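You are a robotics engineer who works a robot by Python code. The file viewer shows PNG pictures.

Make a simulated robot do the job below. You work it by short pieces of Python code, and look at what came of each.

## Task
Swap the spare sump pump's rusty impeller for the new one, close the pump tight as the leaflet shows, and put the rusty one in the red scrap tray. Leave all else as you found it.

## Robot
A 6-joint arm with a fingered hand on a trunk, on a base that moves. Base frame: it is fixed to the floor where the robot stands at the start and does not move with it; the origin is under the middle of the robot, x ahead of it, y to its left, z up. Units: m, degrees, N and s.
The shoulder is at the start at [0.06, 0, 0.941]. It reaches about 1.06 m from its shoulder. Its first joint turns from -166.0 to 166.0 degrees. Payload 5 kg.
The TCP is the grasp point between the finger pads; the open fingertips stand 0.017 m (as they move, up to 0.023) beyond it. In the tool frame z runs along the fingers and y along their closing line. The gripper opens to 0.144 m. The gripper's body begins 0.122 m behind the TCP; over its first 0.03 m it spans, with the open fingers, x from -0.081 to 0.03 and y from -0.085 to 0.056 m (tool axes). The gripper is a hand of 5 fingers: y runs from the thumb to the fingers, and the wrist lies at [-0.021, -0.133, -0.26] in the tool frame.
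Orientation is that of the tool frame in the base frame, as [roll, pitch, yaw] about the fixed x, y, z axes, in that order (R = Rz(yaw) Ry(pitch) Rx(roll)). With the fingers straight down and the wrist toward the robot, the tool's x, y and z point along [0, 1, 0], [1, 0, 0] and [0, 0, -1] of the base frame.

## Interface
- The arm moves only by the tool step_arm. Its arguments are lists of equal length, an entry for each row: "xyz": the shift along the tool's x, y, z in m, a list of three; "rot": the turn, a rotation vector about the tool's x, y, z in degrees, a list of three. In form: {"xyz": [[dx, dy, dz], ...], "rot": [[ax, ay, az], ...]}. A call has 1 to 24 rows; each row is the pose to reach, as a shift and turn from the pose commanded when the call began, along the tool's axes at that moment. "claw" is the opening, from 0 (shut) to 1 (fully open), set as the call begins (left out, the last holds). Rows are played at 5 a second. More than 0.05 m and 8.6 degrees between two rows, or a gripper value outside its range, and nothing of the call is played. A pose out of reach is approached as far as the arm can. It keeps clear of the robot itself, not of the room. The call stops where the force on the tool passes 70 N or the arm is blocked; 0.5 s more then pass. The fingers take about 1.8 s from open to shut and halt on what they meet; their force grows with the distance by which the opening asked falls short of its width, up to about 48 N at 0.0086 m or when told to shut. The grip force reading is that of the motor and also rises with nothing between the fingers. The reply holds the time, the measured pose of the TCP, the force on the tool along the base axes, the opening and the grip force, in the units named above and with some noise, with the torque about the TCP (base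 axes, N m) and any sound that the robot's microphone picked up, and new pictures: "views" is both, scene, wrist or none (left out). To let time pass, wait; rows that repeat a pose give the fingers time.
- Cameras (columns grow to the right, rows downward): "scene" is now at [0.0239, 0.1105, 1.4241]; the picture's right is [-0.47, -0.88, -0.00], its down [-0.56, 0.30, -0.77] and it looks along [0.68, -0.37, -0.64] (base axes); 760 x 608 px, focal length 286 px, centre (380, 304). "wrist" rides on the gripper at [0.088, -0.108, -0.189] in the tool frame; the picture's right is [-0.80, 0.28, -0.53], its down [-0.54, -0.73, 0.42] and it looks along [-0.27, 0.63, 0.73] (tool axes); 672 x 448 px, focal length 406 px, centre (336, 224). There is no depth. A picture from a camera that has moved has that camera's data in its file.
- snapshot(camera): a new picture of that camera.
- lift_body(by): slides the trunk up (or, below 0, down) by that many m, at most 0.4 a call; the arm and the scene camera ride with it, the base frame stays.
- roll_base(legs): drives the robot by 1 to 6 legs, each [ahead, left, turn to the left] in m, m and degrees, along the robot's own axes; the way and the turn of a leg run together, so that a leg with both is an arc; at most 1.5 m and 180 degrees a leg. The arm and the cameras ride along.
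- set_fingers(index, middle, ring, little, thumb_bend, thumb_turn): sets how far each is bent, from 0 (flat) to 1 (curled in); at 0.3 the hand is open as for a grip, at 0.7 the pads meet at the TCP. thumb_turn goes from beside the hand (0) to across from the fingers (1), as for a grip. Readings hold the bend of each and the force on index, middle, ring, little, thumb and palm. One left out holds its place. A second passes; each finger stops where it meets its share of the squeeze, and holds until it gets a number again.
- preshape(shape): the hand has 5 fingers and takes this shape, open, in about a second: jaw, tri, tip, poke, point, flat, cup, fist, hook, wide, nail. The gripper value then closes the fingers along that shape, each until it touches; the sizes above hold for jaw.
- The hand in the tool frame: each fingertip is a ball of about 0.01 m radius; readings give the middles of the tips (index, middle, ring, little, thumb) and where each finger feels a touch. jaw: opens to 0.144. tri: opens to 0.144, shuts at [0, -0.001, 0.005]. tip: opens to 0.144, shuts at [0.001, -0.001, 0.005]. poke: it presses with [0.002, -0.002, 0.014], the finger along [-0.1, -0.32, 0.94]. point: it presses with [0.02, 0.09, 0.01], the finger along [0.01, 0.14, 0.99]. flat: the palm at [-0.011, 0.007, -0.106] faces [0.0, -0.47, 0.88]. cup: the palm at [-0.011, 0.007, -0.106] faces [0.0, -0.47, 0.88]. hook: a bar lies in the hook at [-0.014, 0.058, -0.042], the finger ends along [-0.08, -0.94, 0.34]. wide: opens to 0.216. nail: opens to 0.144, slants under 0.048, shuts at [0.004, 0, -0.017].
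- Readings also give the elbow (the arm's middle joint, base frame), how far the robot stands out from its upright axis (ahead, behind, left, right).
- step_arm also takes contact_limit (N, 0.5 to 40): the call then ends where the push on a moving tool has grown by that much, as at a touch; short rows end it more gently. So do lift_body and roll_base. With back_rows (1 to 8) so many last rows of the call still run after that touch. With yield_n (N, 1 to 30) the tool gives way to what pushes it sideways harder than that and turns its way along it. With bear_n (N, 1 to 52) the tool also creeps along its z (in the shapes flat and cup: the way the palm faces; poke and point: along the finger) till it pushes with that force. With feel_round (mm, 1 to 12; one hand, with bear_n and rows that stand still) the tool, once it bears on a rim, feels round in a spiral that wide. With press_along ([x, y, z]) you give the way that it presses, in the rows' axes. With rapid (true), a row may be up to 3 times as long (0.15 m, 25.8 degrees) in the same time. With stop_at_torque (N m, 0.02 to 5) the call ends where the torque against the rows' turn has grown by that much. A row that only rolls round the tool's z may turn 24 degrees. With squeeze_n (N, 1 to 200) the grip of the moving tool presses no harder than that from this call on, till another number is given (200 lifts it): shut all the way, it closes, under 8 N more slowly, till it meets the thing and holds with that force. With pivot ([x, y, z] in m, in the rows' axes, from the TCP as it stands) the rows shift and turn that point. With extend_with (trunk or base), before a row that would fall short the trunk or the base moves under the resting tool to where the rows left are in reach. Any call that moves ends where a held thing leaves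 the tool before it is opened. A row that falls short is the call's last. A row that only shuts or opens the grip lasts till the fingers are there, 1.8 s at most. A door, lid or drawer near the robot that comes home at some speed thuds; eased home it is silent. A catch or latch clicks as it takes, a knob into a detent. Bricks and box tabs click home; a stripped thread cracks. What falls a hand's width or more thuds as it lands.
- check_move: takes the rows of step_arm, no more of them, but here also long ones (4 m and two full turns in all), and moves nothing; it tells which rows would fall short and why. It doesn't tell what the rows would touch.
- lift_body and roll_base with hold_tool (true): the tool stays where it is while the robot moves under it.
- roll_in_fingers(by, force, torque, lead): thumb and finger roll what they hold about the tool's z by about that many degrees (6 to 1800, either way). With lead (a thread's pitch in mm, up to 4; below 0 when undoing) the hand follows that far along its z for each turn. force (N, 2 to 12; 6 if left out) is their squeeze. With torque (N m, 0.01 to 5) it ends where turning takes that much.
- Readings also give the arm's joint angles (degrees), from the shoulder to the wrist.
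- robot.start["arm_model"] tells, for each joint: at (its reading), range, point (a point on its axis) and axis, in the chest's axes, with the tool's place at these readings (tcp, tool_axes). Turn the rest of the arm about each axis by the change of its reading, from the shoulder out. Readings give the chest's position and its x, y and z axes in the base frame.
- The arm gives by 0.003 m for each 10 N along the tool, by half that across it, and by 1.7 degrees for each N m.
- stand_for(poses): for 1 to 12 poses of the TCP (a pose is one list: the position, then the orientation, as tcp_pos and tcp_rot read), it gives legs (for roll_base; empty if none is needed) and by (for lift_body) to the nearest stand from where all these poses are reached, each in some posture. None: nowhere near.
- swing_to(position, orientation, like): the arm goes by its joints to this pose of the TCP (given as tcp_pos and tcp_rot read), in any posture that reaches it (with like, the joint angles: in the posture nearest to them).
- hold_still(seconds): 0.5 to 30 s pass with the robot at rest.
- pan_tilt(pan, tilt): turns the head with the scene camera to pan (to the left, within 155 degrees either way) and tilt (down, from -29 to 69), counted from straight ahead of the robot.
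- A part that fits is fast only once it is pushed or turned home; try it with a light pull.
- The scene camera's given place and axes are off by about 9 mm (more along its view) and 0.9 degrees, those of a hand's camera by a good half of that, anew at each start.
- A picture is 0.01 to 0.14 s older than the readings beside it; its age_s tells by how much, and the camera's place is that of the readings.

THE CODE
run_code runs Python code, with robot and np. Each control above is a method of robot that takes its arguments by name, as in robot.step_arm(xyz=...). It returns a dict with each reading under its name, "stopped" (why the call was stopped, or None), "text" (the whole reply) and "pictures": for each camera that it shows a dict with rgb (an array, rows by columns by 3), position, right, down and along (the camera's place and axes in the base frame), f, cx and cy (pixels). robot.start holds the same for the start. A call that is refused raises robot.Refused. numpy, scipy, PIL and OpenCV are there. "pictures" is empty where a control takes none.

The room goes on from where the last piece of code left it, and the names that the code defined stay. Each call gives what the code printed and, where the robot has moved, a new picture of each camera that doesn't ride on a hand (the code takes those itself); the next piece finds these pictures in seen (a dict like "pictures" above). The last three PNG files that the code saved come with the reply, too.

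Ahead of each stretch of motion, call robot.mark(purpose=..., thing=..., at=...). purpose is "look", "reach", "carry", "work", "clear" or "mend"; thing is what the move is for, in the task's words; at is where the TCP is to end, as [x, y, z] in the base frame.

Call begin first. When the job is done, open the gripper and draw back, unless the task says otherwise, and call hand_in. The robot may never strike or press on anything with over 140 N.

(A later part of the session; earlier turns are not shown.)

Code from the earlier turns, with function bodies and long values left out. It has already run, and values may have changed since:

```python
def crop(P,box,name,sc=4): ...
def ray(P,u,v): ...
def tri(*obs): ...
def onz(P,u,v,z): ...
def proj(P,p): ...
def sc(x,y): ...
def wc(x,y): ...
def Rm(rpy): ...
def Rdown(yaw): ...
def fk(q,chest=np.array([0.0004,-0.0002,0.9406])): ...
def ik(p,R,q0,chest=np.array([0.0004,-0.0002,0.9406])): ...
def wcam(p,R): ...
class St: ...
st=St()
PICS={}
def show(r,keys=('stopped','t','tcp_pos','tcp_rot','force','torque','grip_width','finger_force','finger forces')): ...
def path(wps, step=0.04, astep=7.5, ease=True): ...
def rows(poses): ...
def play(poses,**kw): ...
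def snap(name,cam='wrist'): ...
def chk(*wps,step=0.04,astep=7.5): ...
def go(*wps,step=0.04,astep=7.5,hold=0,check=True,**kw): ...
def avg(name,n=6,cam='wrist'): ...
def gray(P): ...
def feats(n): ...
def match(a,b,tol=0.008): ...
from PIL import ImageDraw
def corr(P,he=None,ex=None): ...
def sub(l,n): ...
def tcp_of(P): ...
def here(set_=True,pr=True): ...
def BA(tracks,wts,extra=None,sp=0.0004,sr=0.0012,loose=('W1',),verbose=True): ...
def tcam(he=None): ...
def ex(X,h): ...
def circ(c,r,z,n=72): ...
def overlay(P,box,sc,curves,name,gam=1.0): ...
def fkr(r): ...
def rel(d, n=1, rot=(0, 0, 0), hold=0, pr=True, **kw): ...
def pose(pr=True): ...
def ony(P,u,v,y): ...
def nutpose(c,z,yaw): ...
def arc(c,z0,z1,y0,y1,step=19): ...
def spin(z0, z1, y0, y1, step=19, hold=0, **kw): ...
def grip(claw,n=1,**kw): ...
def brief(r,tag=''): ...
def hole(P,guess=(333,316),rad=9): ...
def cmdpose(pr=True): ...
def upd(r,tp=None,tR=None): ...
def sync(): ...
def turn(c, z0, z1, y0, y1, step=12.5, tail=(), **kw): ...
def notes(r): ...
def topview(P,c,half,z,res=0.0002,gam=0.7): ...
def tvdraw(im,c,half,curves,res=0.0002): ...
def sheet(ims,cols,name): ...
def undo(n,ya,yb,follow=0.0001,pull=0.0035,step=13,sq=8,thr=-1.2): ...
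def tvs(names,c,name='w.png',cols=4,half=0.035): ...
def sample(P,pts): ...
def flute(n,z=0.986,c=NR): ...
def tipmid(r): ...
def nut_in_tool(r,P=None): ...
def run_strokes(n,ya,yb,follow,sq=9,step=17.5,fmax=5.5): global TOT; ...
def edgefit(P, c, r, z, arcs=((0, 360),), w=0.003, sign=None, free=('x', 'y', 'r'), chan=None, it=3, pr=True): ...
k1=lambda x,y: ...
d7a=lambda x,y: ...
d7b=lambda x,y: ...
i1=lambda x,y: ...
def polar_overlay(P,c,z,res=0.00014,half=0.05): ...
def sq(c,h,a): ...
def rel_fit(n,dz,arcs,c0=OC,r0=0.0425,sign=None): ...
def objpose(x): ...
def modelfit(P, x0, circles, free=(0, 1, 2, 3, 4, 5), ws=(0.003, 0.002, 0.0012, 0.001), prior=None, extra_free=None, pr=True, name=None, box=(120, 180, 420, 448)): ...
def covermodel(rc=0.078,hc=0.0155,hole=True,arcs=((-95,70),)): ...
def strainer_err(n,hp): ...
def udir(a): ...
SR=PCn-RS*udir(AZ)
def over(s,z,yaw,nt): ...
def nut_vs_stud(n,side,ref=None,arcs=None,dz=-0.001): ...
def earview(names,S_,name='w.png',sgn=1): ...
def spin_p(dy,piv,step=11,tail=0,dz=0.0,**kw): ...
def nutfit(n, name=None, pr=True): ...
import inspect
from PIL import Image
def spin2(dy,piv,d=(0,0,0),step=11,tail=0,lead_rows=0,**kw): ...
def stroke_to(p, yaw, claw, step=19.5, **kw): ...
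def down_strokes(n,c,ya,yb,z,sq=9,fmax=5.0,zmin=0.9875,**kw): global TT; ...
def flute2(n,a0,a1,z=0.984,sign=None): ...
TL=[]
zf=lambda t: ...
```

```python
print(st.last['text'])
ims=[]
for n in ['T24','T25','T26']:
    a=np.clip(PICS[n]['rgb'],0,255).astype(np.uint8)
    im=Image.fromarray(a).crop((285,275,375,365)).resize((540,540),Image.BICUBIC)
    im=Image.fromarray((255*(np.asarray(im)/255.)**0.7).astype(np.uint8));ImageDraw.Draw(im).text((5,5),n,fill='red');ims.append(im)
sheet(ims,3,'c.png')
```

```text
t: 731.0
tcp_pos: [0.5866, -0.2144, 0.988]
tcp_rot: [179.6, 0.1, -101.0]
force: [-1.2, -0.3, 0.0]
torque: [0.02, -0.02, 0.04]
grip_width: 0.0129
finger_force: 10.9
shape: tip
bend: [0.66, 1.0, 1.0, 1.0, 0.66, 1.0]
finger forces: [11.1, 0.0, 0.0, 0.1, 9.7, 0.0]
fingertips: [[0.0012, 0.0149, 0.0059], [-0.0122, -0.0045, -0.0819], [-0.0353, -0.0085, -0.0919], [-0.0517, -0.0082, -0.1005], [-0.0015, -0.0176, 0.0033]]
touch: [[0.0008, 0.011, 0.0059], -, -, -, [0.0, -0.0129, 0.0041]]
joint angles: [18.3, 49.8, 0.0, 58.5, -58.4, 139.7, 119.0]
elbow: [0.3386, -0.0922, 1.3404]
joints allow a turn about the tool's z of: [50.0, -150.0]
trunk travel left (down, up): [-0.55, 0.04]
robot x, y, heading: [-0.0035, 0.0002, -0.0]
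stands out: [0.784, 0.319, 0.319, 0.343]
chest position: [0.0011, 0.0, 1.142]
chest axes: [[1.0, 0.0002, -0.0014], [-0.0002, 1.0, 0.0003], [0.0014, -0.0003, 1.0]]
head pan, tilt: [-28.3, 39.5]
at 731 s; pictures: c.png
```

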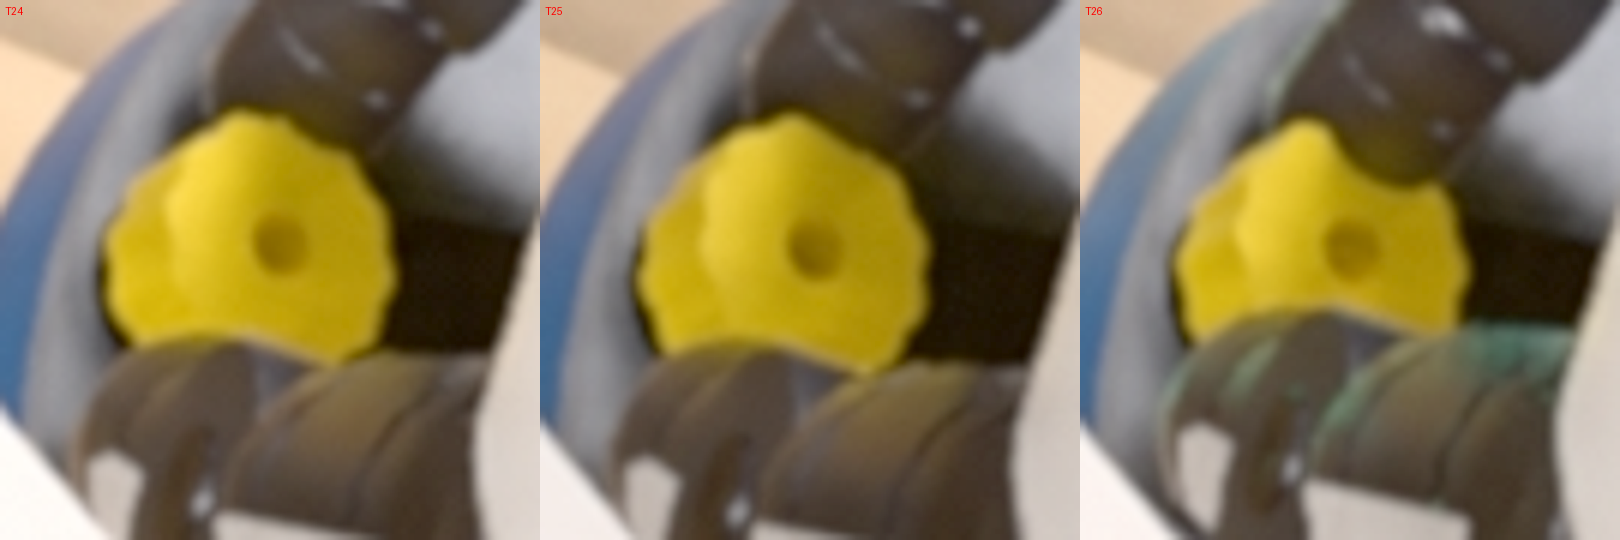

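```python
print(down_strokes(6,(0.5877,-0.2135),-57,-101,zf,sq=11,zmin=0.9877,stop_at_torque=0.11))
earview(['T24','T25','T%d'%len(TL)],SR,'w.png',-1)
print([float(flute2('T%d'%k,100,200,z=0.985)[0]) for k in range(25,len(TL)+1)])
```

```text
27 1504 t 735.3 tcp [0.5866, -0.2137, 0.9879] nut [ 1.  -1.1  1.5] top 0.986 F [-1.0, 0.2, 1.2] Tz 0.06 w 0.0137 None []
stop
[20.5, 1.7, 23.6]
at 735 s; pictures: scene, w.png
```

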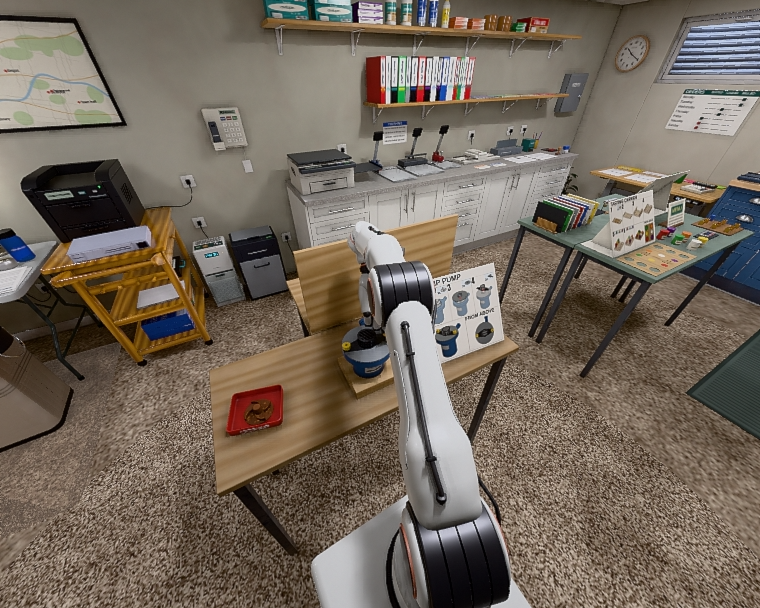

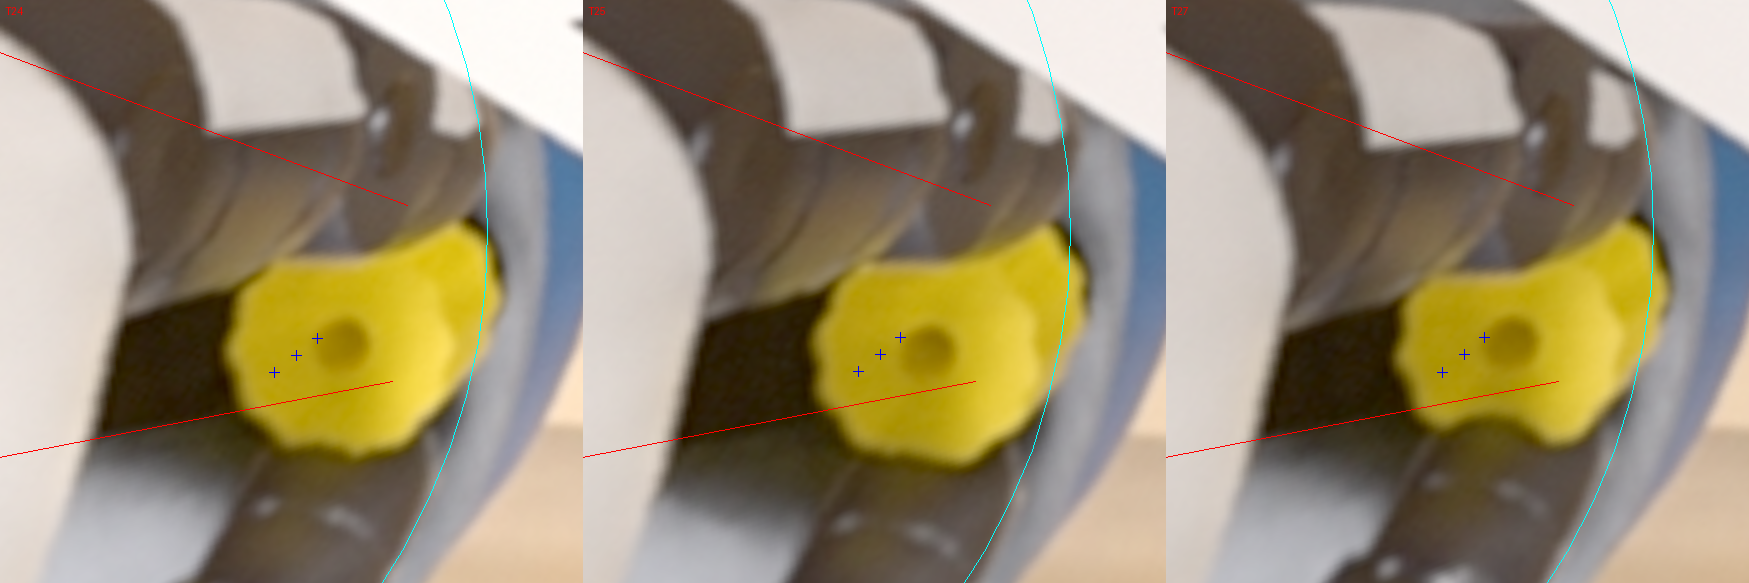

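```python
src=inspect.getsource(down_strokes).replace("r['grip_width']<0.015","r['grip_width']<0.010");exec(src)
print(down_strokes(5,(0.5877,-0.2135),-57,-101,zf,sq=11,zmin=0.9875,stop_at_torque=0.11))
earview(['T25','T27','T%d'%len(TL)],SR,'w.png',-1)
print([float(flute2('T%d'%k,100,200,z=0.985)[0]) for k in range(27,len(TL)+1)])
```

```text
28 1546 t 739.2 tcp [0.5873, -0.2142, 0.987] nut [ 0.2 -1.1  2. ] top 0.9853 F [-1.6, -0.7, 1.0] Tz 0.08 w 0.0197 None []
29 1588 t 743.2 tcp [0.5874, -0.2135, 0.9866] nut [-0.8  0.6  4.3] top 0.983 F [-2.0, -1.7, 0.3] Tz 0.14 w 0.0139 None []
torque
[23.6, 11.3, 22.7]
at 743 s; pictures: scene, w.png
```

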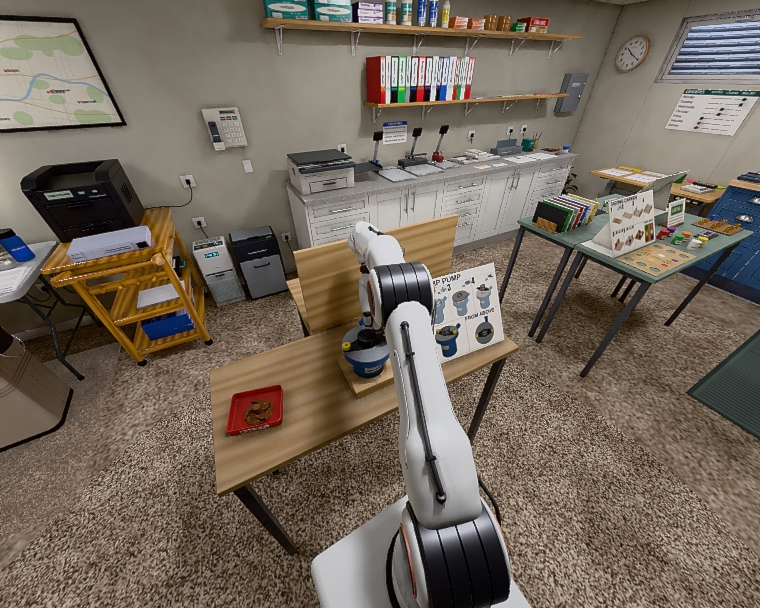

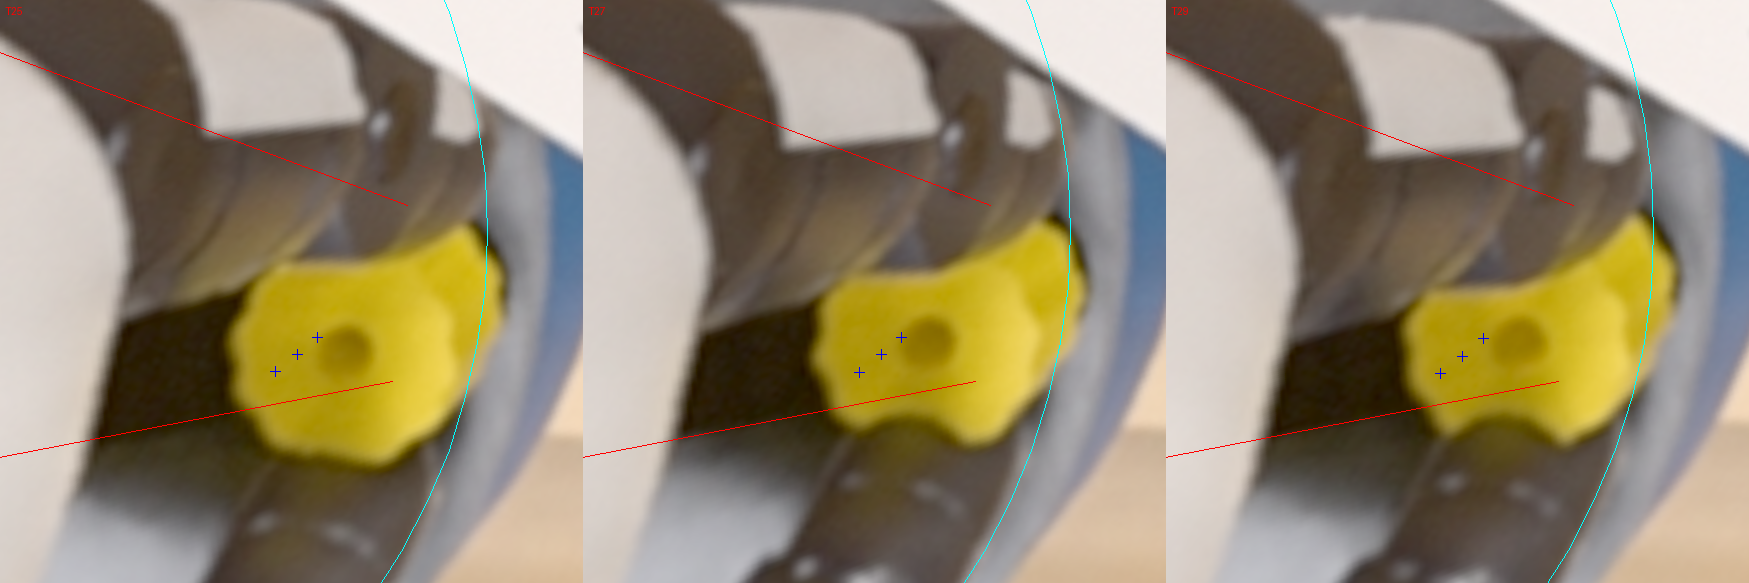

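```python
r=stroke_to([0.5877,-0.2136,0.9866],-67,0.23);brief(r)
snap('U3')
r=stroke_to([0.5877,-0.2136,0.9866],-101,0,step=2.2,squeeze_n=22,stop_at_torque=0.22);brief(r);print(notes(r));avg('U4',4)
earview(['T29','U3','U4'],SR,'w.png',-1)
print(flute2('T29',100,200,z=0.984),flute2('U4',100,200,z=0.984))
```

```text
t 745.3 None [0.5881, -0.2129, 0.986] [-179.8, 0.2, -67.1] F [0.5, -0.1, -1.7] T [0.0, 0.01, -0.02] w 0.0342 ff 0.0 0.1 None []
 t 750.8 None [0.5874, -0.2156, 0.9863] [179.8, -0.1, -100.7] F [1.3, 1.1, 0.2] T [-0.02, 0.05, 0.14] w 0.0173 ff 20.0 20.9 [[0.0003, 0.0119, 0.005], None, None, None, [0.0006, -0.0123, 0.0023]] []
[]
pose spread [0. 0. 0.]
(np.float64(22.2), np.float64(0.46), np.float64(12.2)) (np.float64(13.5), np.float64(0.17), np.float64(11.6))
at 751 s; pictures: scene, w.png
```

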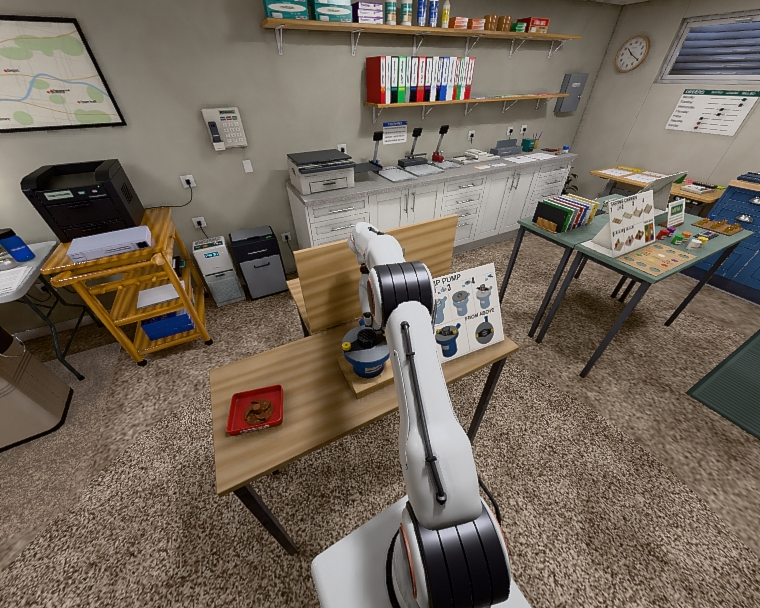

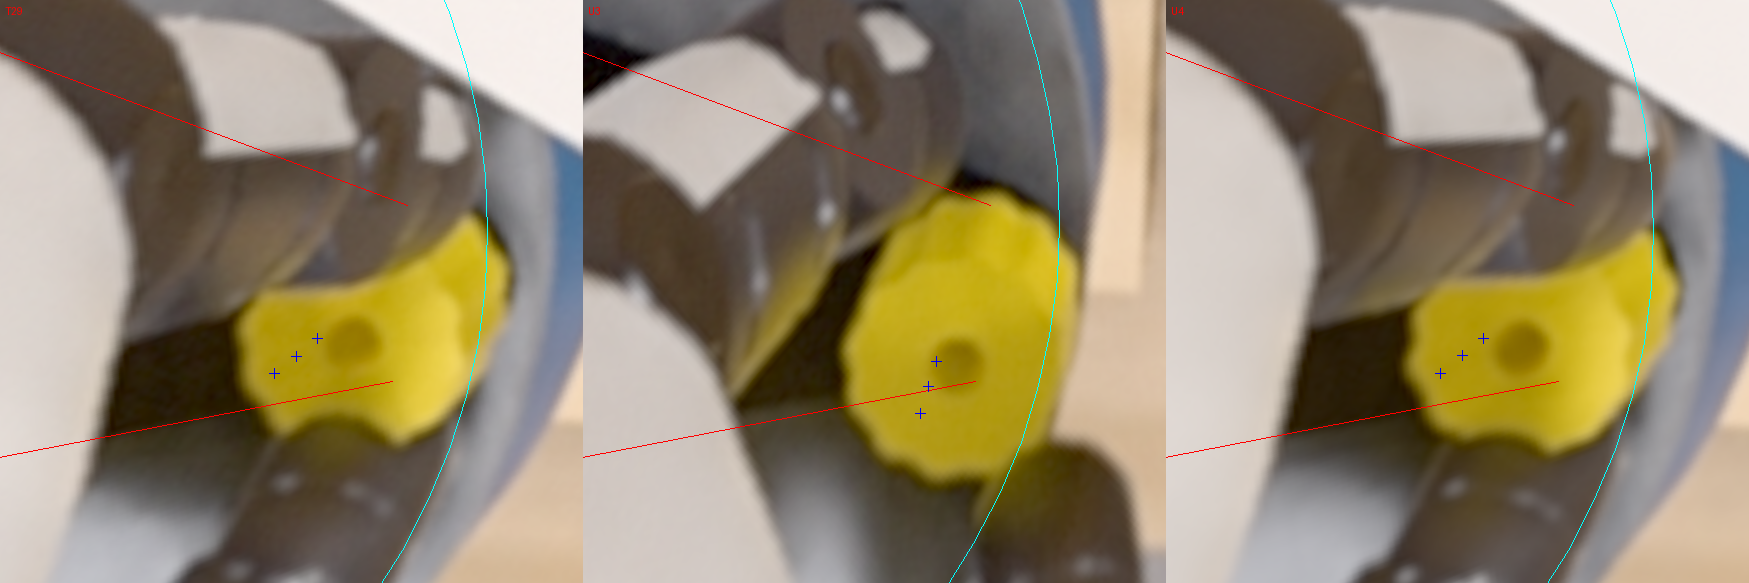

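```python
ims=[]
for n in ['T26','T27','T28','T29','U3','U4']:
    P=corr(PICS[n]);h=hole(PICS[n]);c=onz(P,*h,0.984)
    im=topview(P,c[:2],0.016,0.984,res=0.00006,gam=0.8);d=ImageDraw.Draw(im);W_=im.size[0]/2
    for a in range(0,360,30): d.line([(W_+150*np.cos(np.radians(a)),W_+150*np.sin(np.radians(a))),(W_+260*np.cos(np.radians(a)),W_+260*np.sin(np.radians(a)))],fill='red')
    d.text((5,5),n,fill='red');ims.append(im)
    print(n,flute2(n,70,140),flute2(n,-160,-100))
sheet(ims,3,'f.png')
print(st.last['text'])
```

```text
T26 (np.float64(9.7), np.float64(0.31), np.float64(12.8)) (np.float64(7.4), np.float64(0.24), np.float64(12.8))
T27 (np.float64(7.9), np.float64(0.37), np.float64(12.7)) (np.float64(7.9), np.float64(0.27), np.float64(12.9))
T28 (np.float64(11.5), np.float64(0.28), np.float64(12.9)) (np.float64(6.3), np.float64(0.17), np.float64(13.0))
T29 (np.float64(20.7), np.float64(0.28), np.float64(12.7)) (np.float64(5.3), np.float64(0.07), np.float64(13.0))
U3 (np.float64(20.2), np.float64(0.29), np.float64(12.7)) (np.float64(22.9), np.float64(0.36), np.float64(12.7))
U4 (np.float64(9.9), np.float64(0.35), np.float64(12.7)) (np.float64(10.4), np.float64(0.15), np.float64(12.8))
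t: 750.8
tcp_pos: [0.5874, -0.2156, 0.9863]
tcp_rot: [179.8, -0.1, -100.7]
force: [1.3, 1.1, 0.2]
torque: [-0.02, 0.05, 0.14]
grip_width: 0.0173
finger_force: 21.6
shape: tip
bend: [0.66, 1.0, 1.0, 1.0, 0.65, 1.0]
finger forces: [20.0, 0.1, 0.0, 0.0, 20.9, 0.0]
fingertips: [[0.0013, 0.0167, 0.0057], [-0.012, -0.0027, -0.0834], [-0.0361, -0.006, -0.0927], [-0.0519, -0.0071, -0.1001], [-0.0002, -0.0185, 0.0034]]
touch: [[0.0003, 0.0119, 0.005], -, -, -, [0.0006, -0.0123, 0.0023]]
joint angles: [18.2, 49.5, 0.0, 59.1, -57.7, 138.5, 119.7]
elbow: [0.3414, -0.0911, 1.3387]
joints allow a turn about the tool's z of: [50.0, -150.0]
trunk travel left (down, up): [-0.55, 0.04]
robot x, y, heading: [-0.0035, 0.0002, -0.0]
stands out: [0.784, 0.319, 0.319, 0.342]
chest position: [0.0007, -0.0003, 1.1411]
chest axes: [[1.0, 0.0001, -0.0015], [-0.0001, 1.0, 0.0001], [0.0015, -0.0001, 1.0]]
head pan, tilt: [-28.3, 39.5]
at 751 s; pictures: f.png
```

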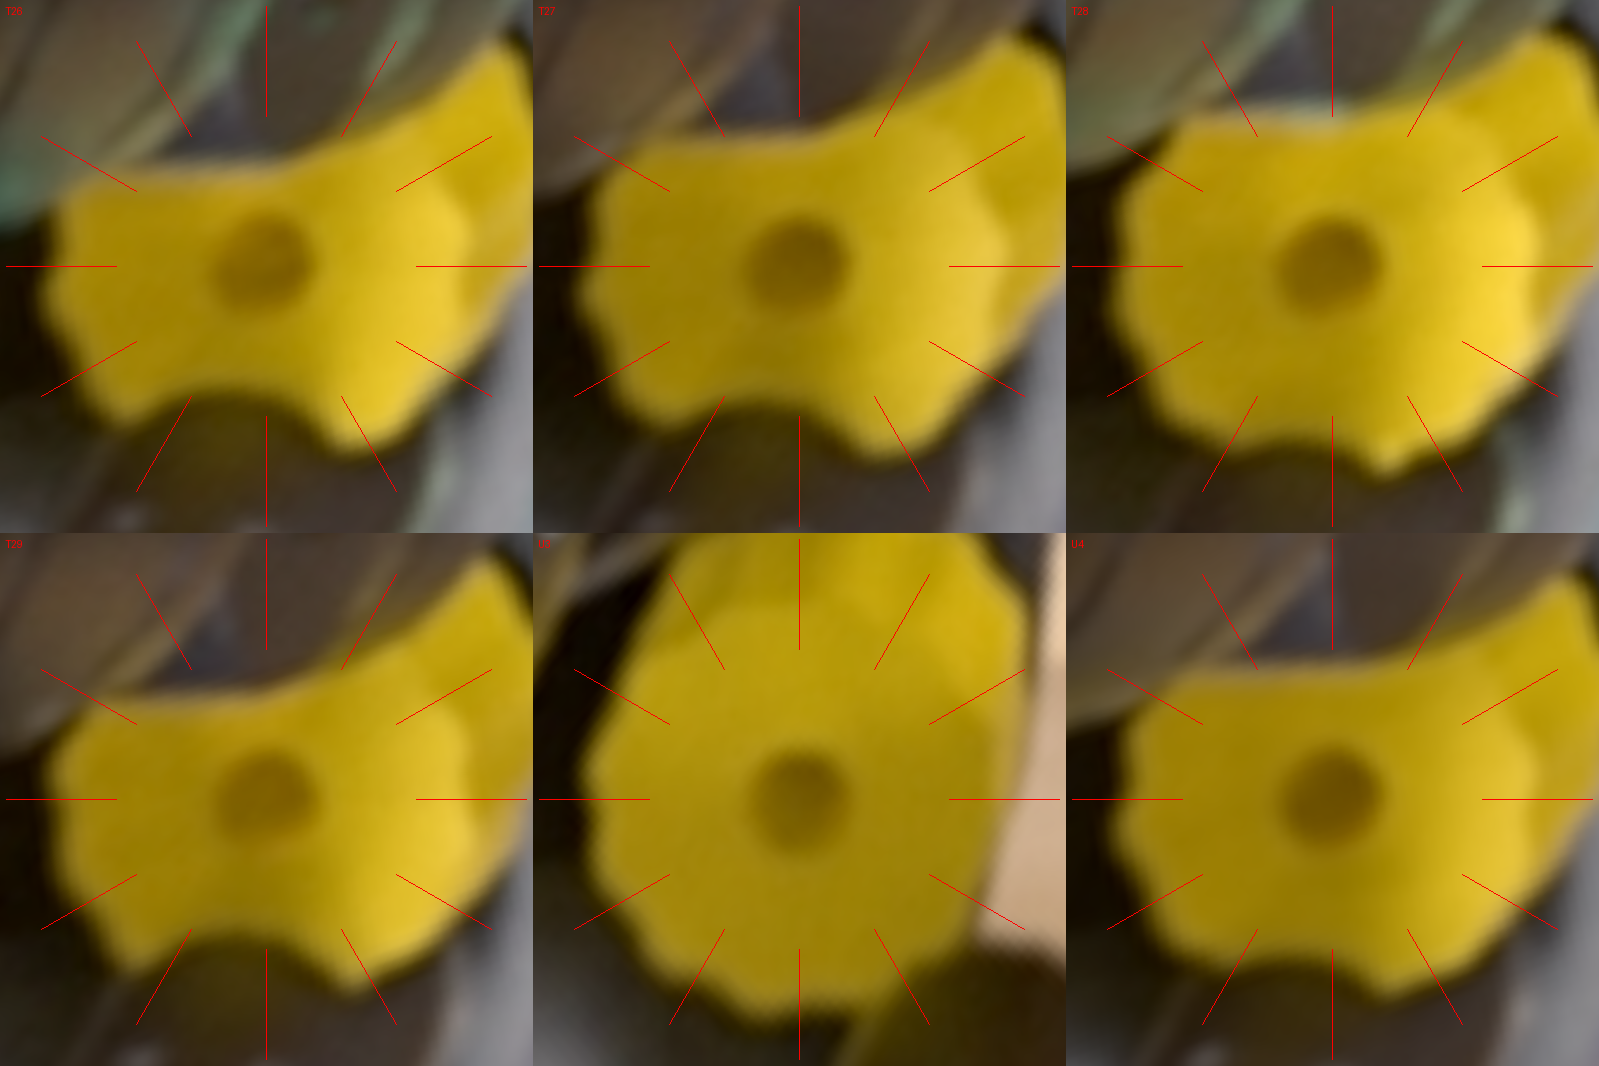

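```python
r=stroke_to([0.5877,-0.2136,0.9866],-68,0.23);brief(r)
snap('U5')
r=stroke_to([0.5877,-0.2136,0.9866],-101,0,step=2.2,squeeze_n=22,stop_at_torque=0.22);brief(r);print(notes(r));avg('U6',4)
earview(['U4','U5','U6'],SR,'w.png',-1)
for n in ['U4','U5','U6']: print(n,flute2(n,70,140))
```

```text
t 752.7 None [0.588, -0.2144, 0.9867] [-179.9, 0.1, -68.0] F [0.1, -0.3, -0.8] T [0.03, -0.01, -0.04] w 0.0352 ff 0.1 0.1 None []
 t 758.7 None [0.5876, -0.2156, 0.9858] [179.7, -0.1, -100.7] F [-1.4, -3.4, -0.4] T [-0.04, 0.03, 0.15] w 0.02 ff 21.9 18.9 [[0.0013, 0.0119, 0.0051], None, None, None, [0.0024, -0.0122, 0.0031]] []
[]
pose spread [0. 0. 0.]
U4 (np.float64(9.9), np.float64(0.35), np.float64(12.7))
U5 (np.float64(11.8), np.float64(0.31), np.float64(12.6))
U6 (np.float64(28.3), np.float64(0.32), np.float64(12.6))
at 759 s; pictures: scene, w.png
```

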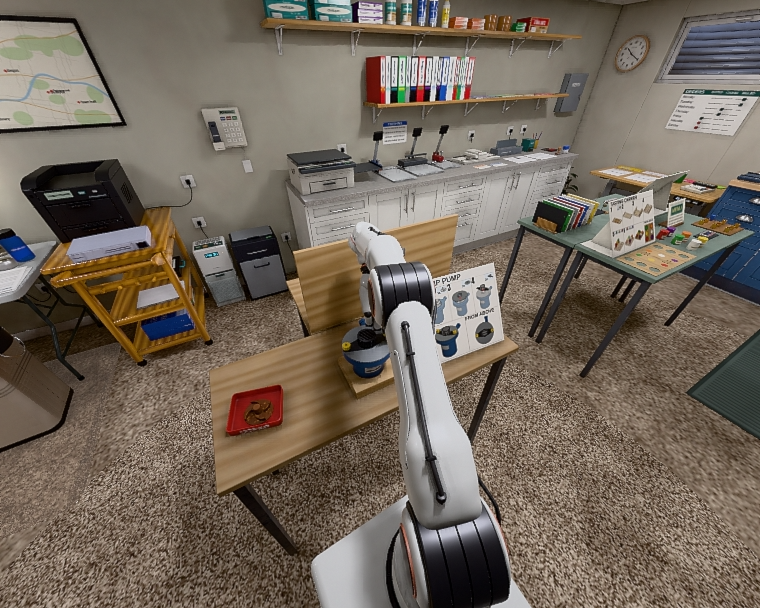

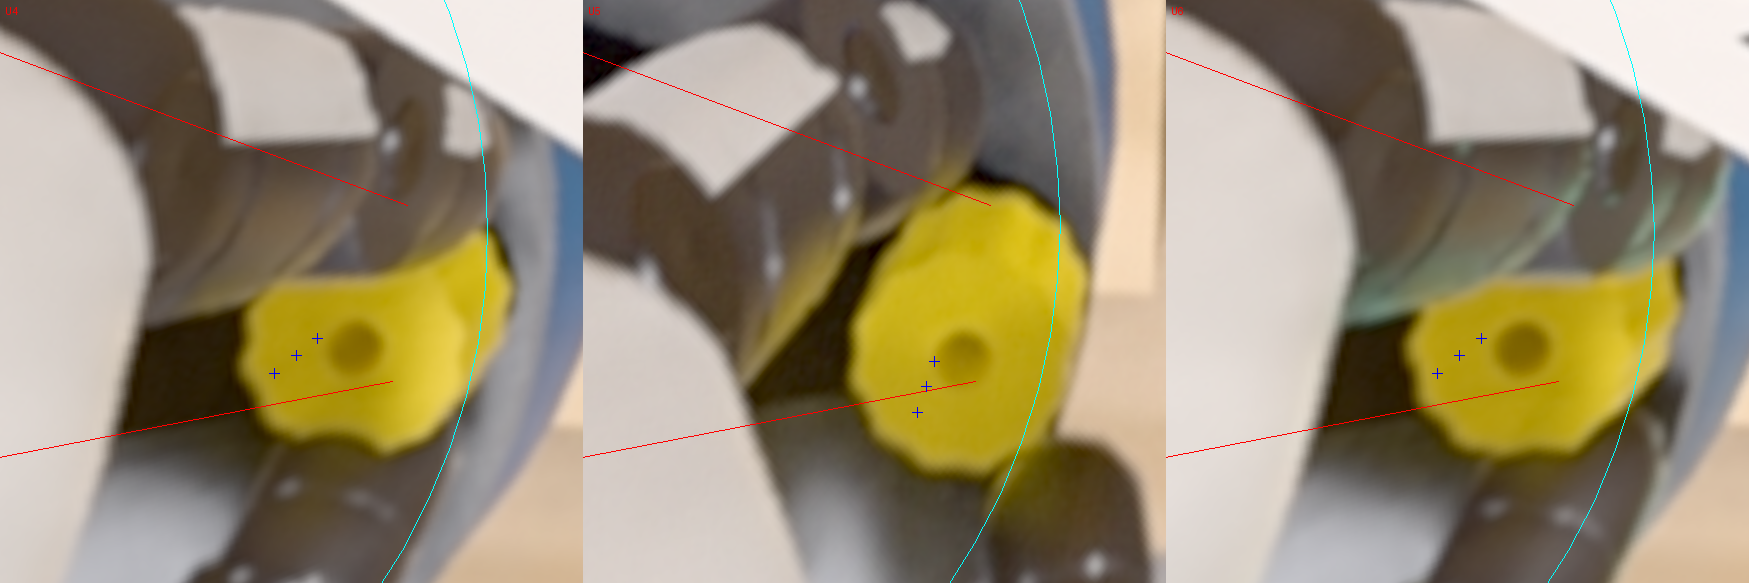

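```python
r=stroke_to([0.5877,-0.2127,0.9862],-76,0.23);brief(r)
snap('U7')
r=grip(0,1,squeeze_n=28);brief(r);P=snap('U8');print(nut_in_tool(r,P),r['fingertips'][0],r['fingertips'][4])
r=stroke_to([0.5877,-0.2127,0.9862],-100,0,step=2.0,squeeze_n=28,stop_at_torque=0.22);brief(r);print(notes(r));P=avg('U9',4);print(nut_in_tool(r,P),r['fingertips'][0],r['fingertips'][4])
earview(['U7','U8','U9'],SR,'w.png',-1)
for n in ['U6','U7','U8','U9']: print(n,flute2(n,70,140))
```

```text
t 761.5 None [0.588, -0.2131, 0.986] [179.7, 0.2, -75.7] F [-0.1, 0.1, 0.8] T [0.03, 0.02, 0.0] w 0.0347 ff 0.1 0.0 None []
 t 763.0 None [0.5867, -0.2182, 0.986] [179.6, -0.1, -75.8] F [0.25, -1.62, 0.18] T [-0.02, 0.01, 0.13] w 0.0146 ff 32.0 25.6 [[0.0012, 0.01, 0.0048], None, None, None, [-0.0042, -0.0125, 0.0028]] []
(array([-0.0041, -0.001 , -0.0007]), array([339.7539, 319.5104])) [0.0029, 0.015, 0.0052] [-0.0036, -0.0193, 0.0034]
cmd [ 0.5849 -0.2192  0.9875] [-179.92   -0.66  -94.42] res 0.0008
 t 765.7 stopped in row 12: the held thing left the tool; the commanded pose is now the measured one [0.5835, -0.2225, 0.9866] [-179.8, -0.9, -94.3] F [-7.1, -6.6, -0.5] T [-0.06, 0.08, 0.04] w 0.0039 ff 0.0 0.0 None []
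[]
pose spread [0. 0. 0.]
(array([-0.0021,  0.0088,  0.0099]), array([331.8271, 308.1149])) [0.0019, 0.0096, 0.0054] [0.0122, 0.0056, -0.0004]
U6 (np.float64(28.3), np.float64(0.32), np.float64(12.6))
U7 (np.float64(29.7), np.float64(0.31), np.float64(12.6))
U8 (np.float64(8.7), np.float64(0.56), np.float64(12.2))
U9 (np.float64(8.6), np.float64(0.42), np.float64(12.0))
at 766 s; pictures: scene, w.png
```

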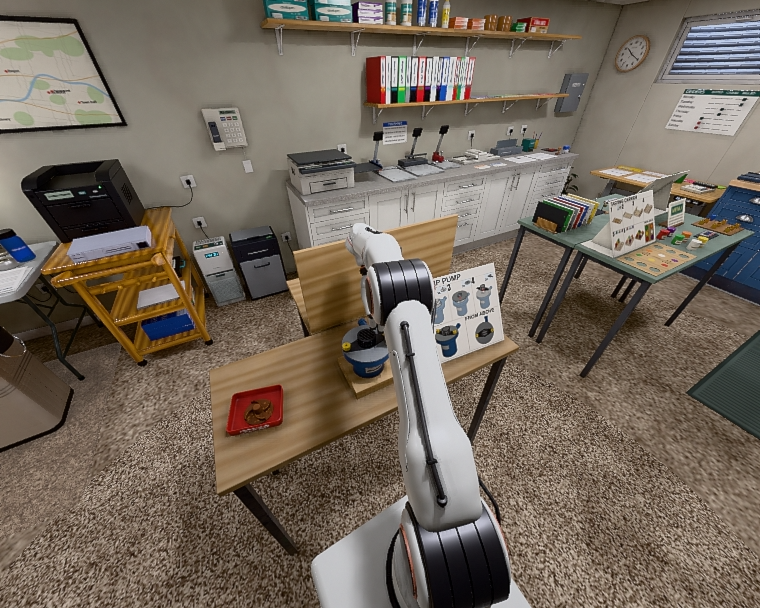

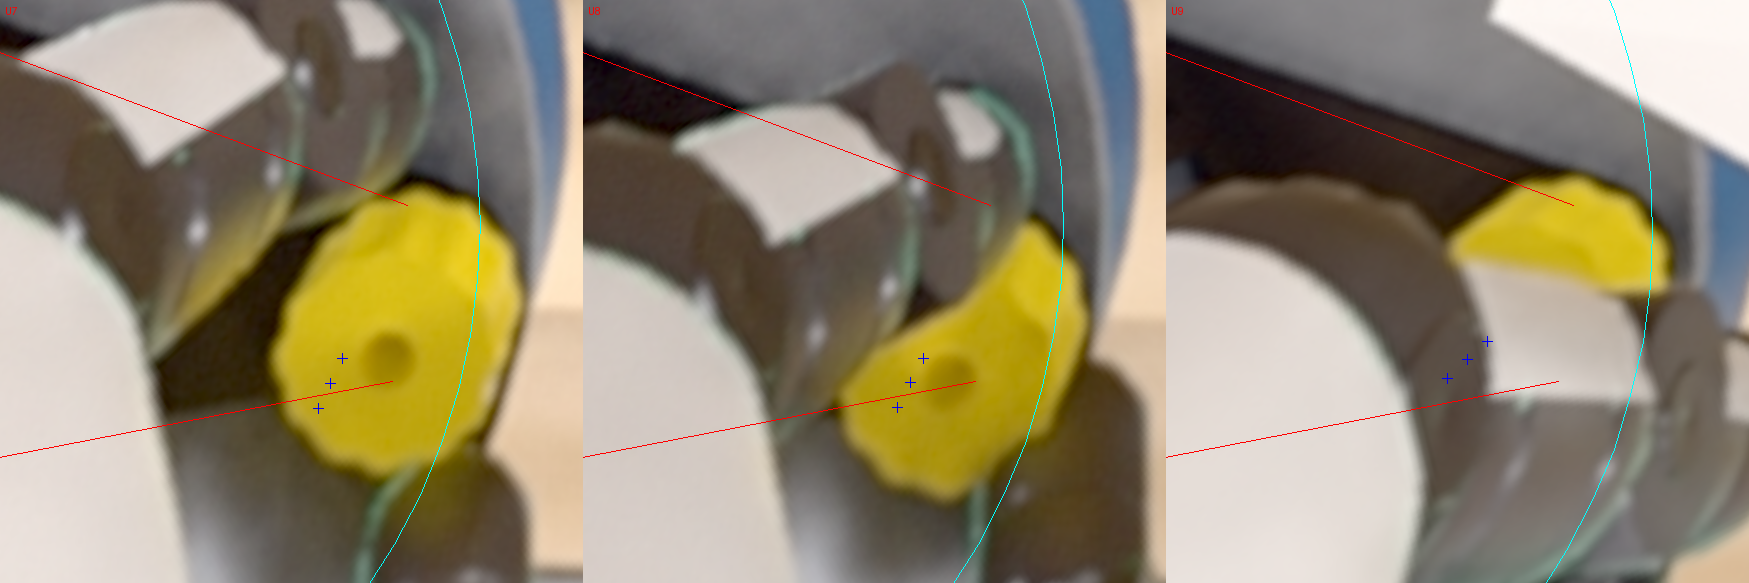

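```python
print(st.last['text'])
Image.fromarray(np.clip(PICS['U9']['rgb'],0,255).astype(np.uint8)).resize((1344,896),Image.LANCZOS).save('v1.png')
P=avg('S9',4,'scene')
Image.fromarray(np.clip(P['rgb'],0,255).astype(np.uint8)).crop((310,230,520,400)).resize((1260,1020),Image.LANCZOS).save('s9.png')
Image.fromarray(np.clip(PICS['U8']['rgb'],0,255).astype(np.uint8)).resize((1344,896),Image.LANCZOS).save('v2.png')
```

```text
t: 765.7
tcp_pos: [0.5835, -0.2225, 0.9866]
tcp_rot: [-179.8, -0.9, -94.3]
force: [-7.1, -6.6, -0.5]
torque: [-0.06, 0.08, 0.04]
grip_width: 0.0039
finger_force: 27.8
shape: tip
bend: [0.7, 0.96, 0.97, 0.99, 0.75, 0.99]
finger forces: [0.0, 0.0, 0.0, 0.1, 0.0, 0.0]
fingertips: [[0.0019, 0.0096, 0.0054], [-0.0136, -0.0054, -0.0725], [-0.0348, -0.0097, -0.0836], [-0.0504, -0.0107, -0.0932], [0.0122, 0.0056, -0.0004]]
joint angles: [17.5, 47.9, 0.0, 61.7, -59.0, 134.7, 117.3]
elbow: [0.3339, -0.0871, 1.348]
joints allow a turn about the tool's z of: [60.0, -150.0]
trunk travel left (down, up): [-0.55, 0.04]
robot x, y, heading: [-0.0034, 0.0003, -0.0]
stands out: [0.781, 0.319, 0.319, 0.334]
chest position: [0.0008, -0.0004, 1.1408]
chest axes: [[1.0, 0.0005, -0.001], [-0.0005, 1.0, 0.0007], [0.001, -0.0007, 1.0]]
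head pan, tilt: [-28.3, 39.5]
stopped in row 12: the held thing left the tool; the commanded pose is now the measured one
pose spread [0. 0. 0.]
at 766 s; pictures: v1.png, s9.png, v2.png
```

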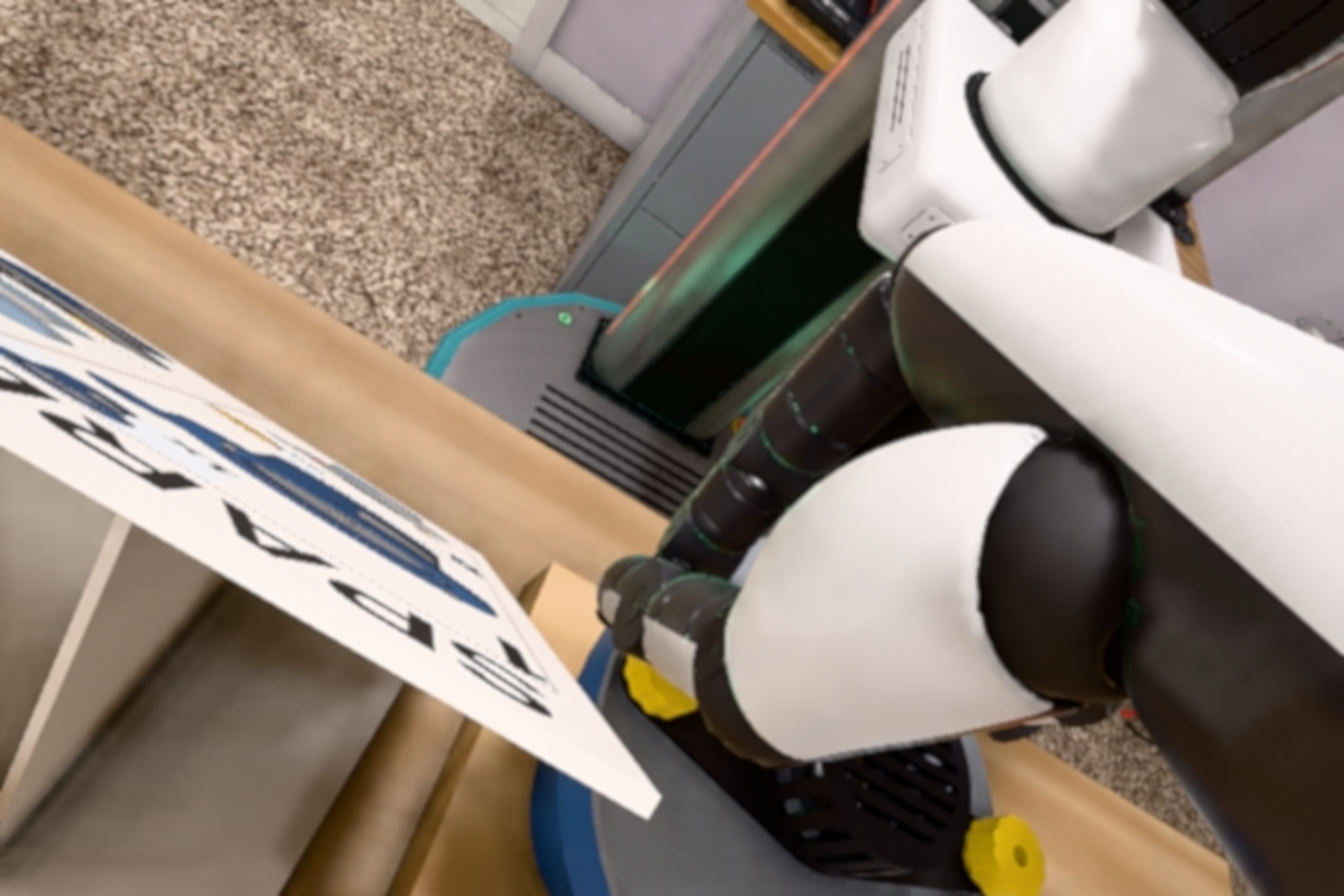

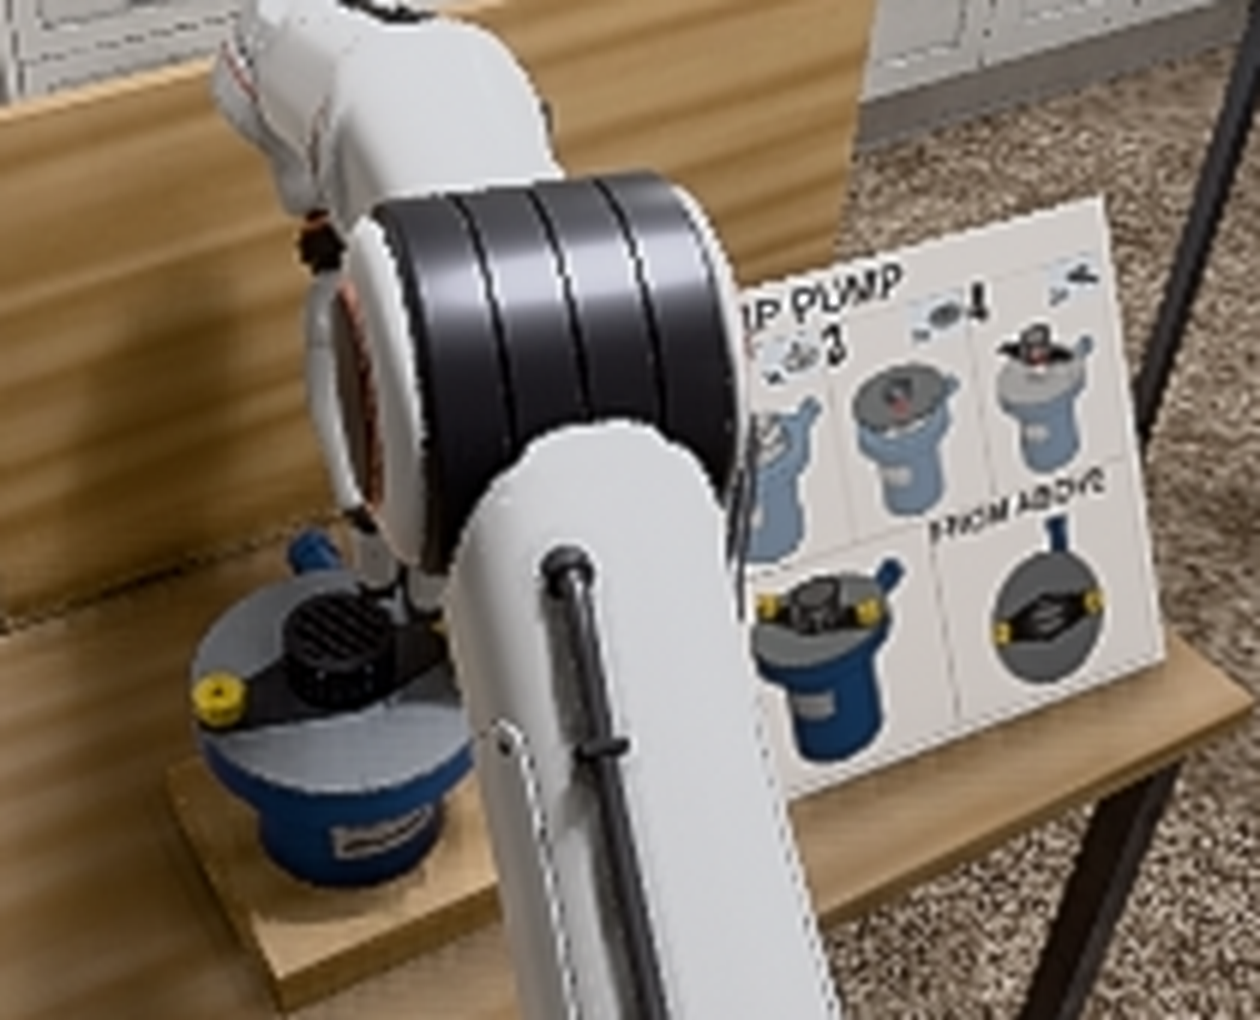

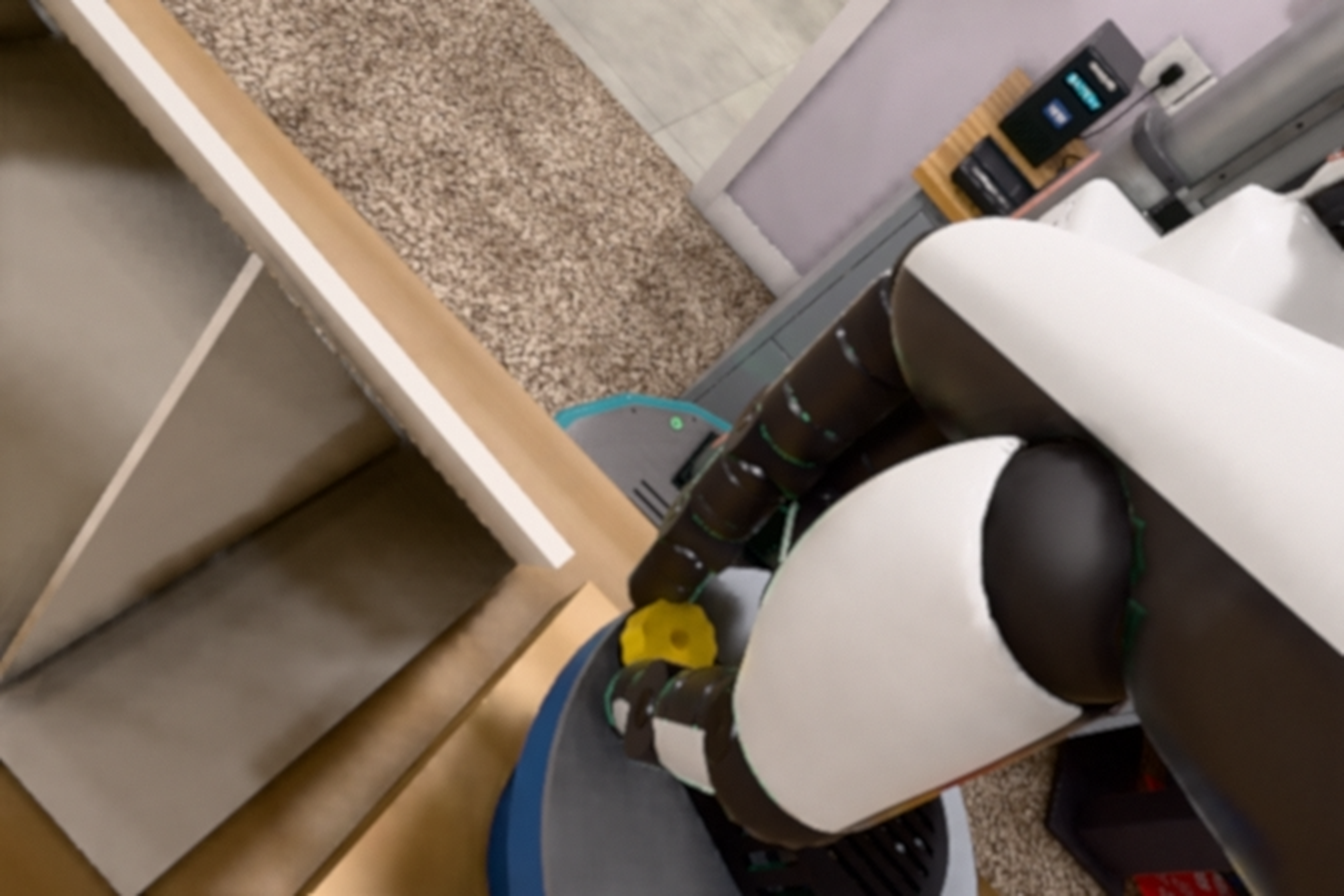

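```python
robot.mark(purpose='mend',thing='right thumb nut',at=[0.5877,-0.2133,1.003])
r=go(([0.5838,-0.2208,0.991],-94),([0.5838,-0.2208,1.005],-92),check=False,squeeze_n=9)
r=go(([0.5877,-0.2133,1.006],-76),check=False,claw=0.24,hold=2);brief(r)
P=avg('U10',6)
earview(['U7','U10'],SR,'w.png',-1)
Image.fromarray(np.clip(P['rgb'],0,255).astype(np.uint8)).resize((1344,896),Image.LANCZOS).save('v1.png')
print(r['fingertips'])
```

```text
{'stopped': 'stopped in row 2: the held thing left the tool; the commanded pose is now the measured one', 't': 767.0, 'tcp_pos': [0.5846, -0.2202, 1.0055], 'tcp_rot': [-179.9, 0.2, -92.1], 'force': [0.1, 0.3, 0.3], 'torque': [0.0, 0.02, 0.0], 'grip_width': 0.0004, 'finger_force': 10.9, 'finger forces': [0.1, 0.0, 0.0, 0.0, 0.1, 0.0]}
{'stopped': None, 't': 768.4, 'tcp_pos': [0.5884, -0.2141, 1.0066], 'tcp_rot': [180.0, -0.1, -76.0], 'force': [-0.3, 0.3, 0.7], 'torque': [0.03, -0.02, -0.01], 'grip_width': 0.035, 'finger_force': 0.1, 'finger forces': [0.1, 0.0, 0.0, 0.1, 0.0, 0.0]}
 t 768.4 None [0.5884, -0.2141, 1.0066] [180.0, -0.1, -76.0] F [0.03, -0.3, -0.15] T [0.03, -0.02, -0.01] w 0.035 ff 0.1 0.0 None []
pose spread [0. 0. 0.]
[[-0.0002, 0.0267, 0.0059], [-0.0119, -0.0062, -0.0666], [-0.0351, -0.0098, -0.0791], [-0.0518, -0.0118, -0.0881], [0.0003, -0.0287, 0.0032]]
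at 768 s; pictures: scene, w.png, v1.png
```

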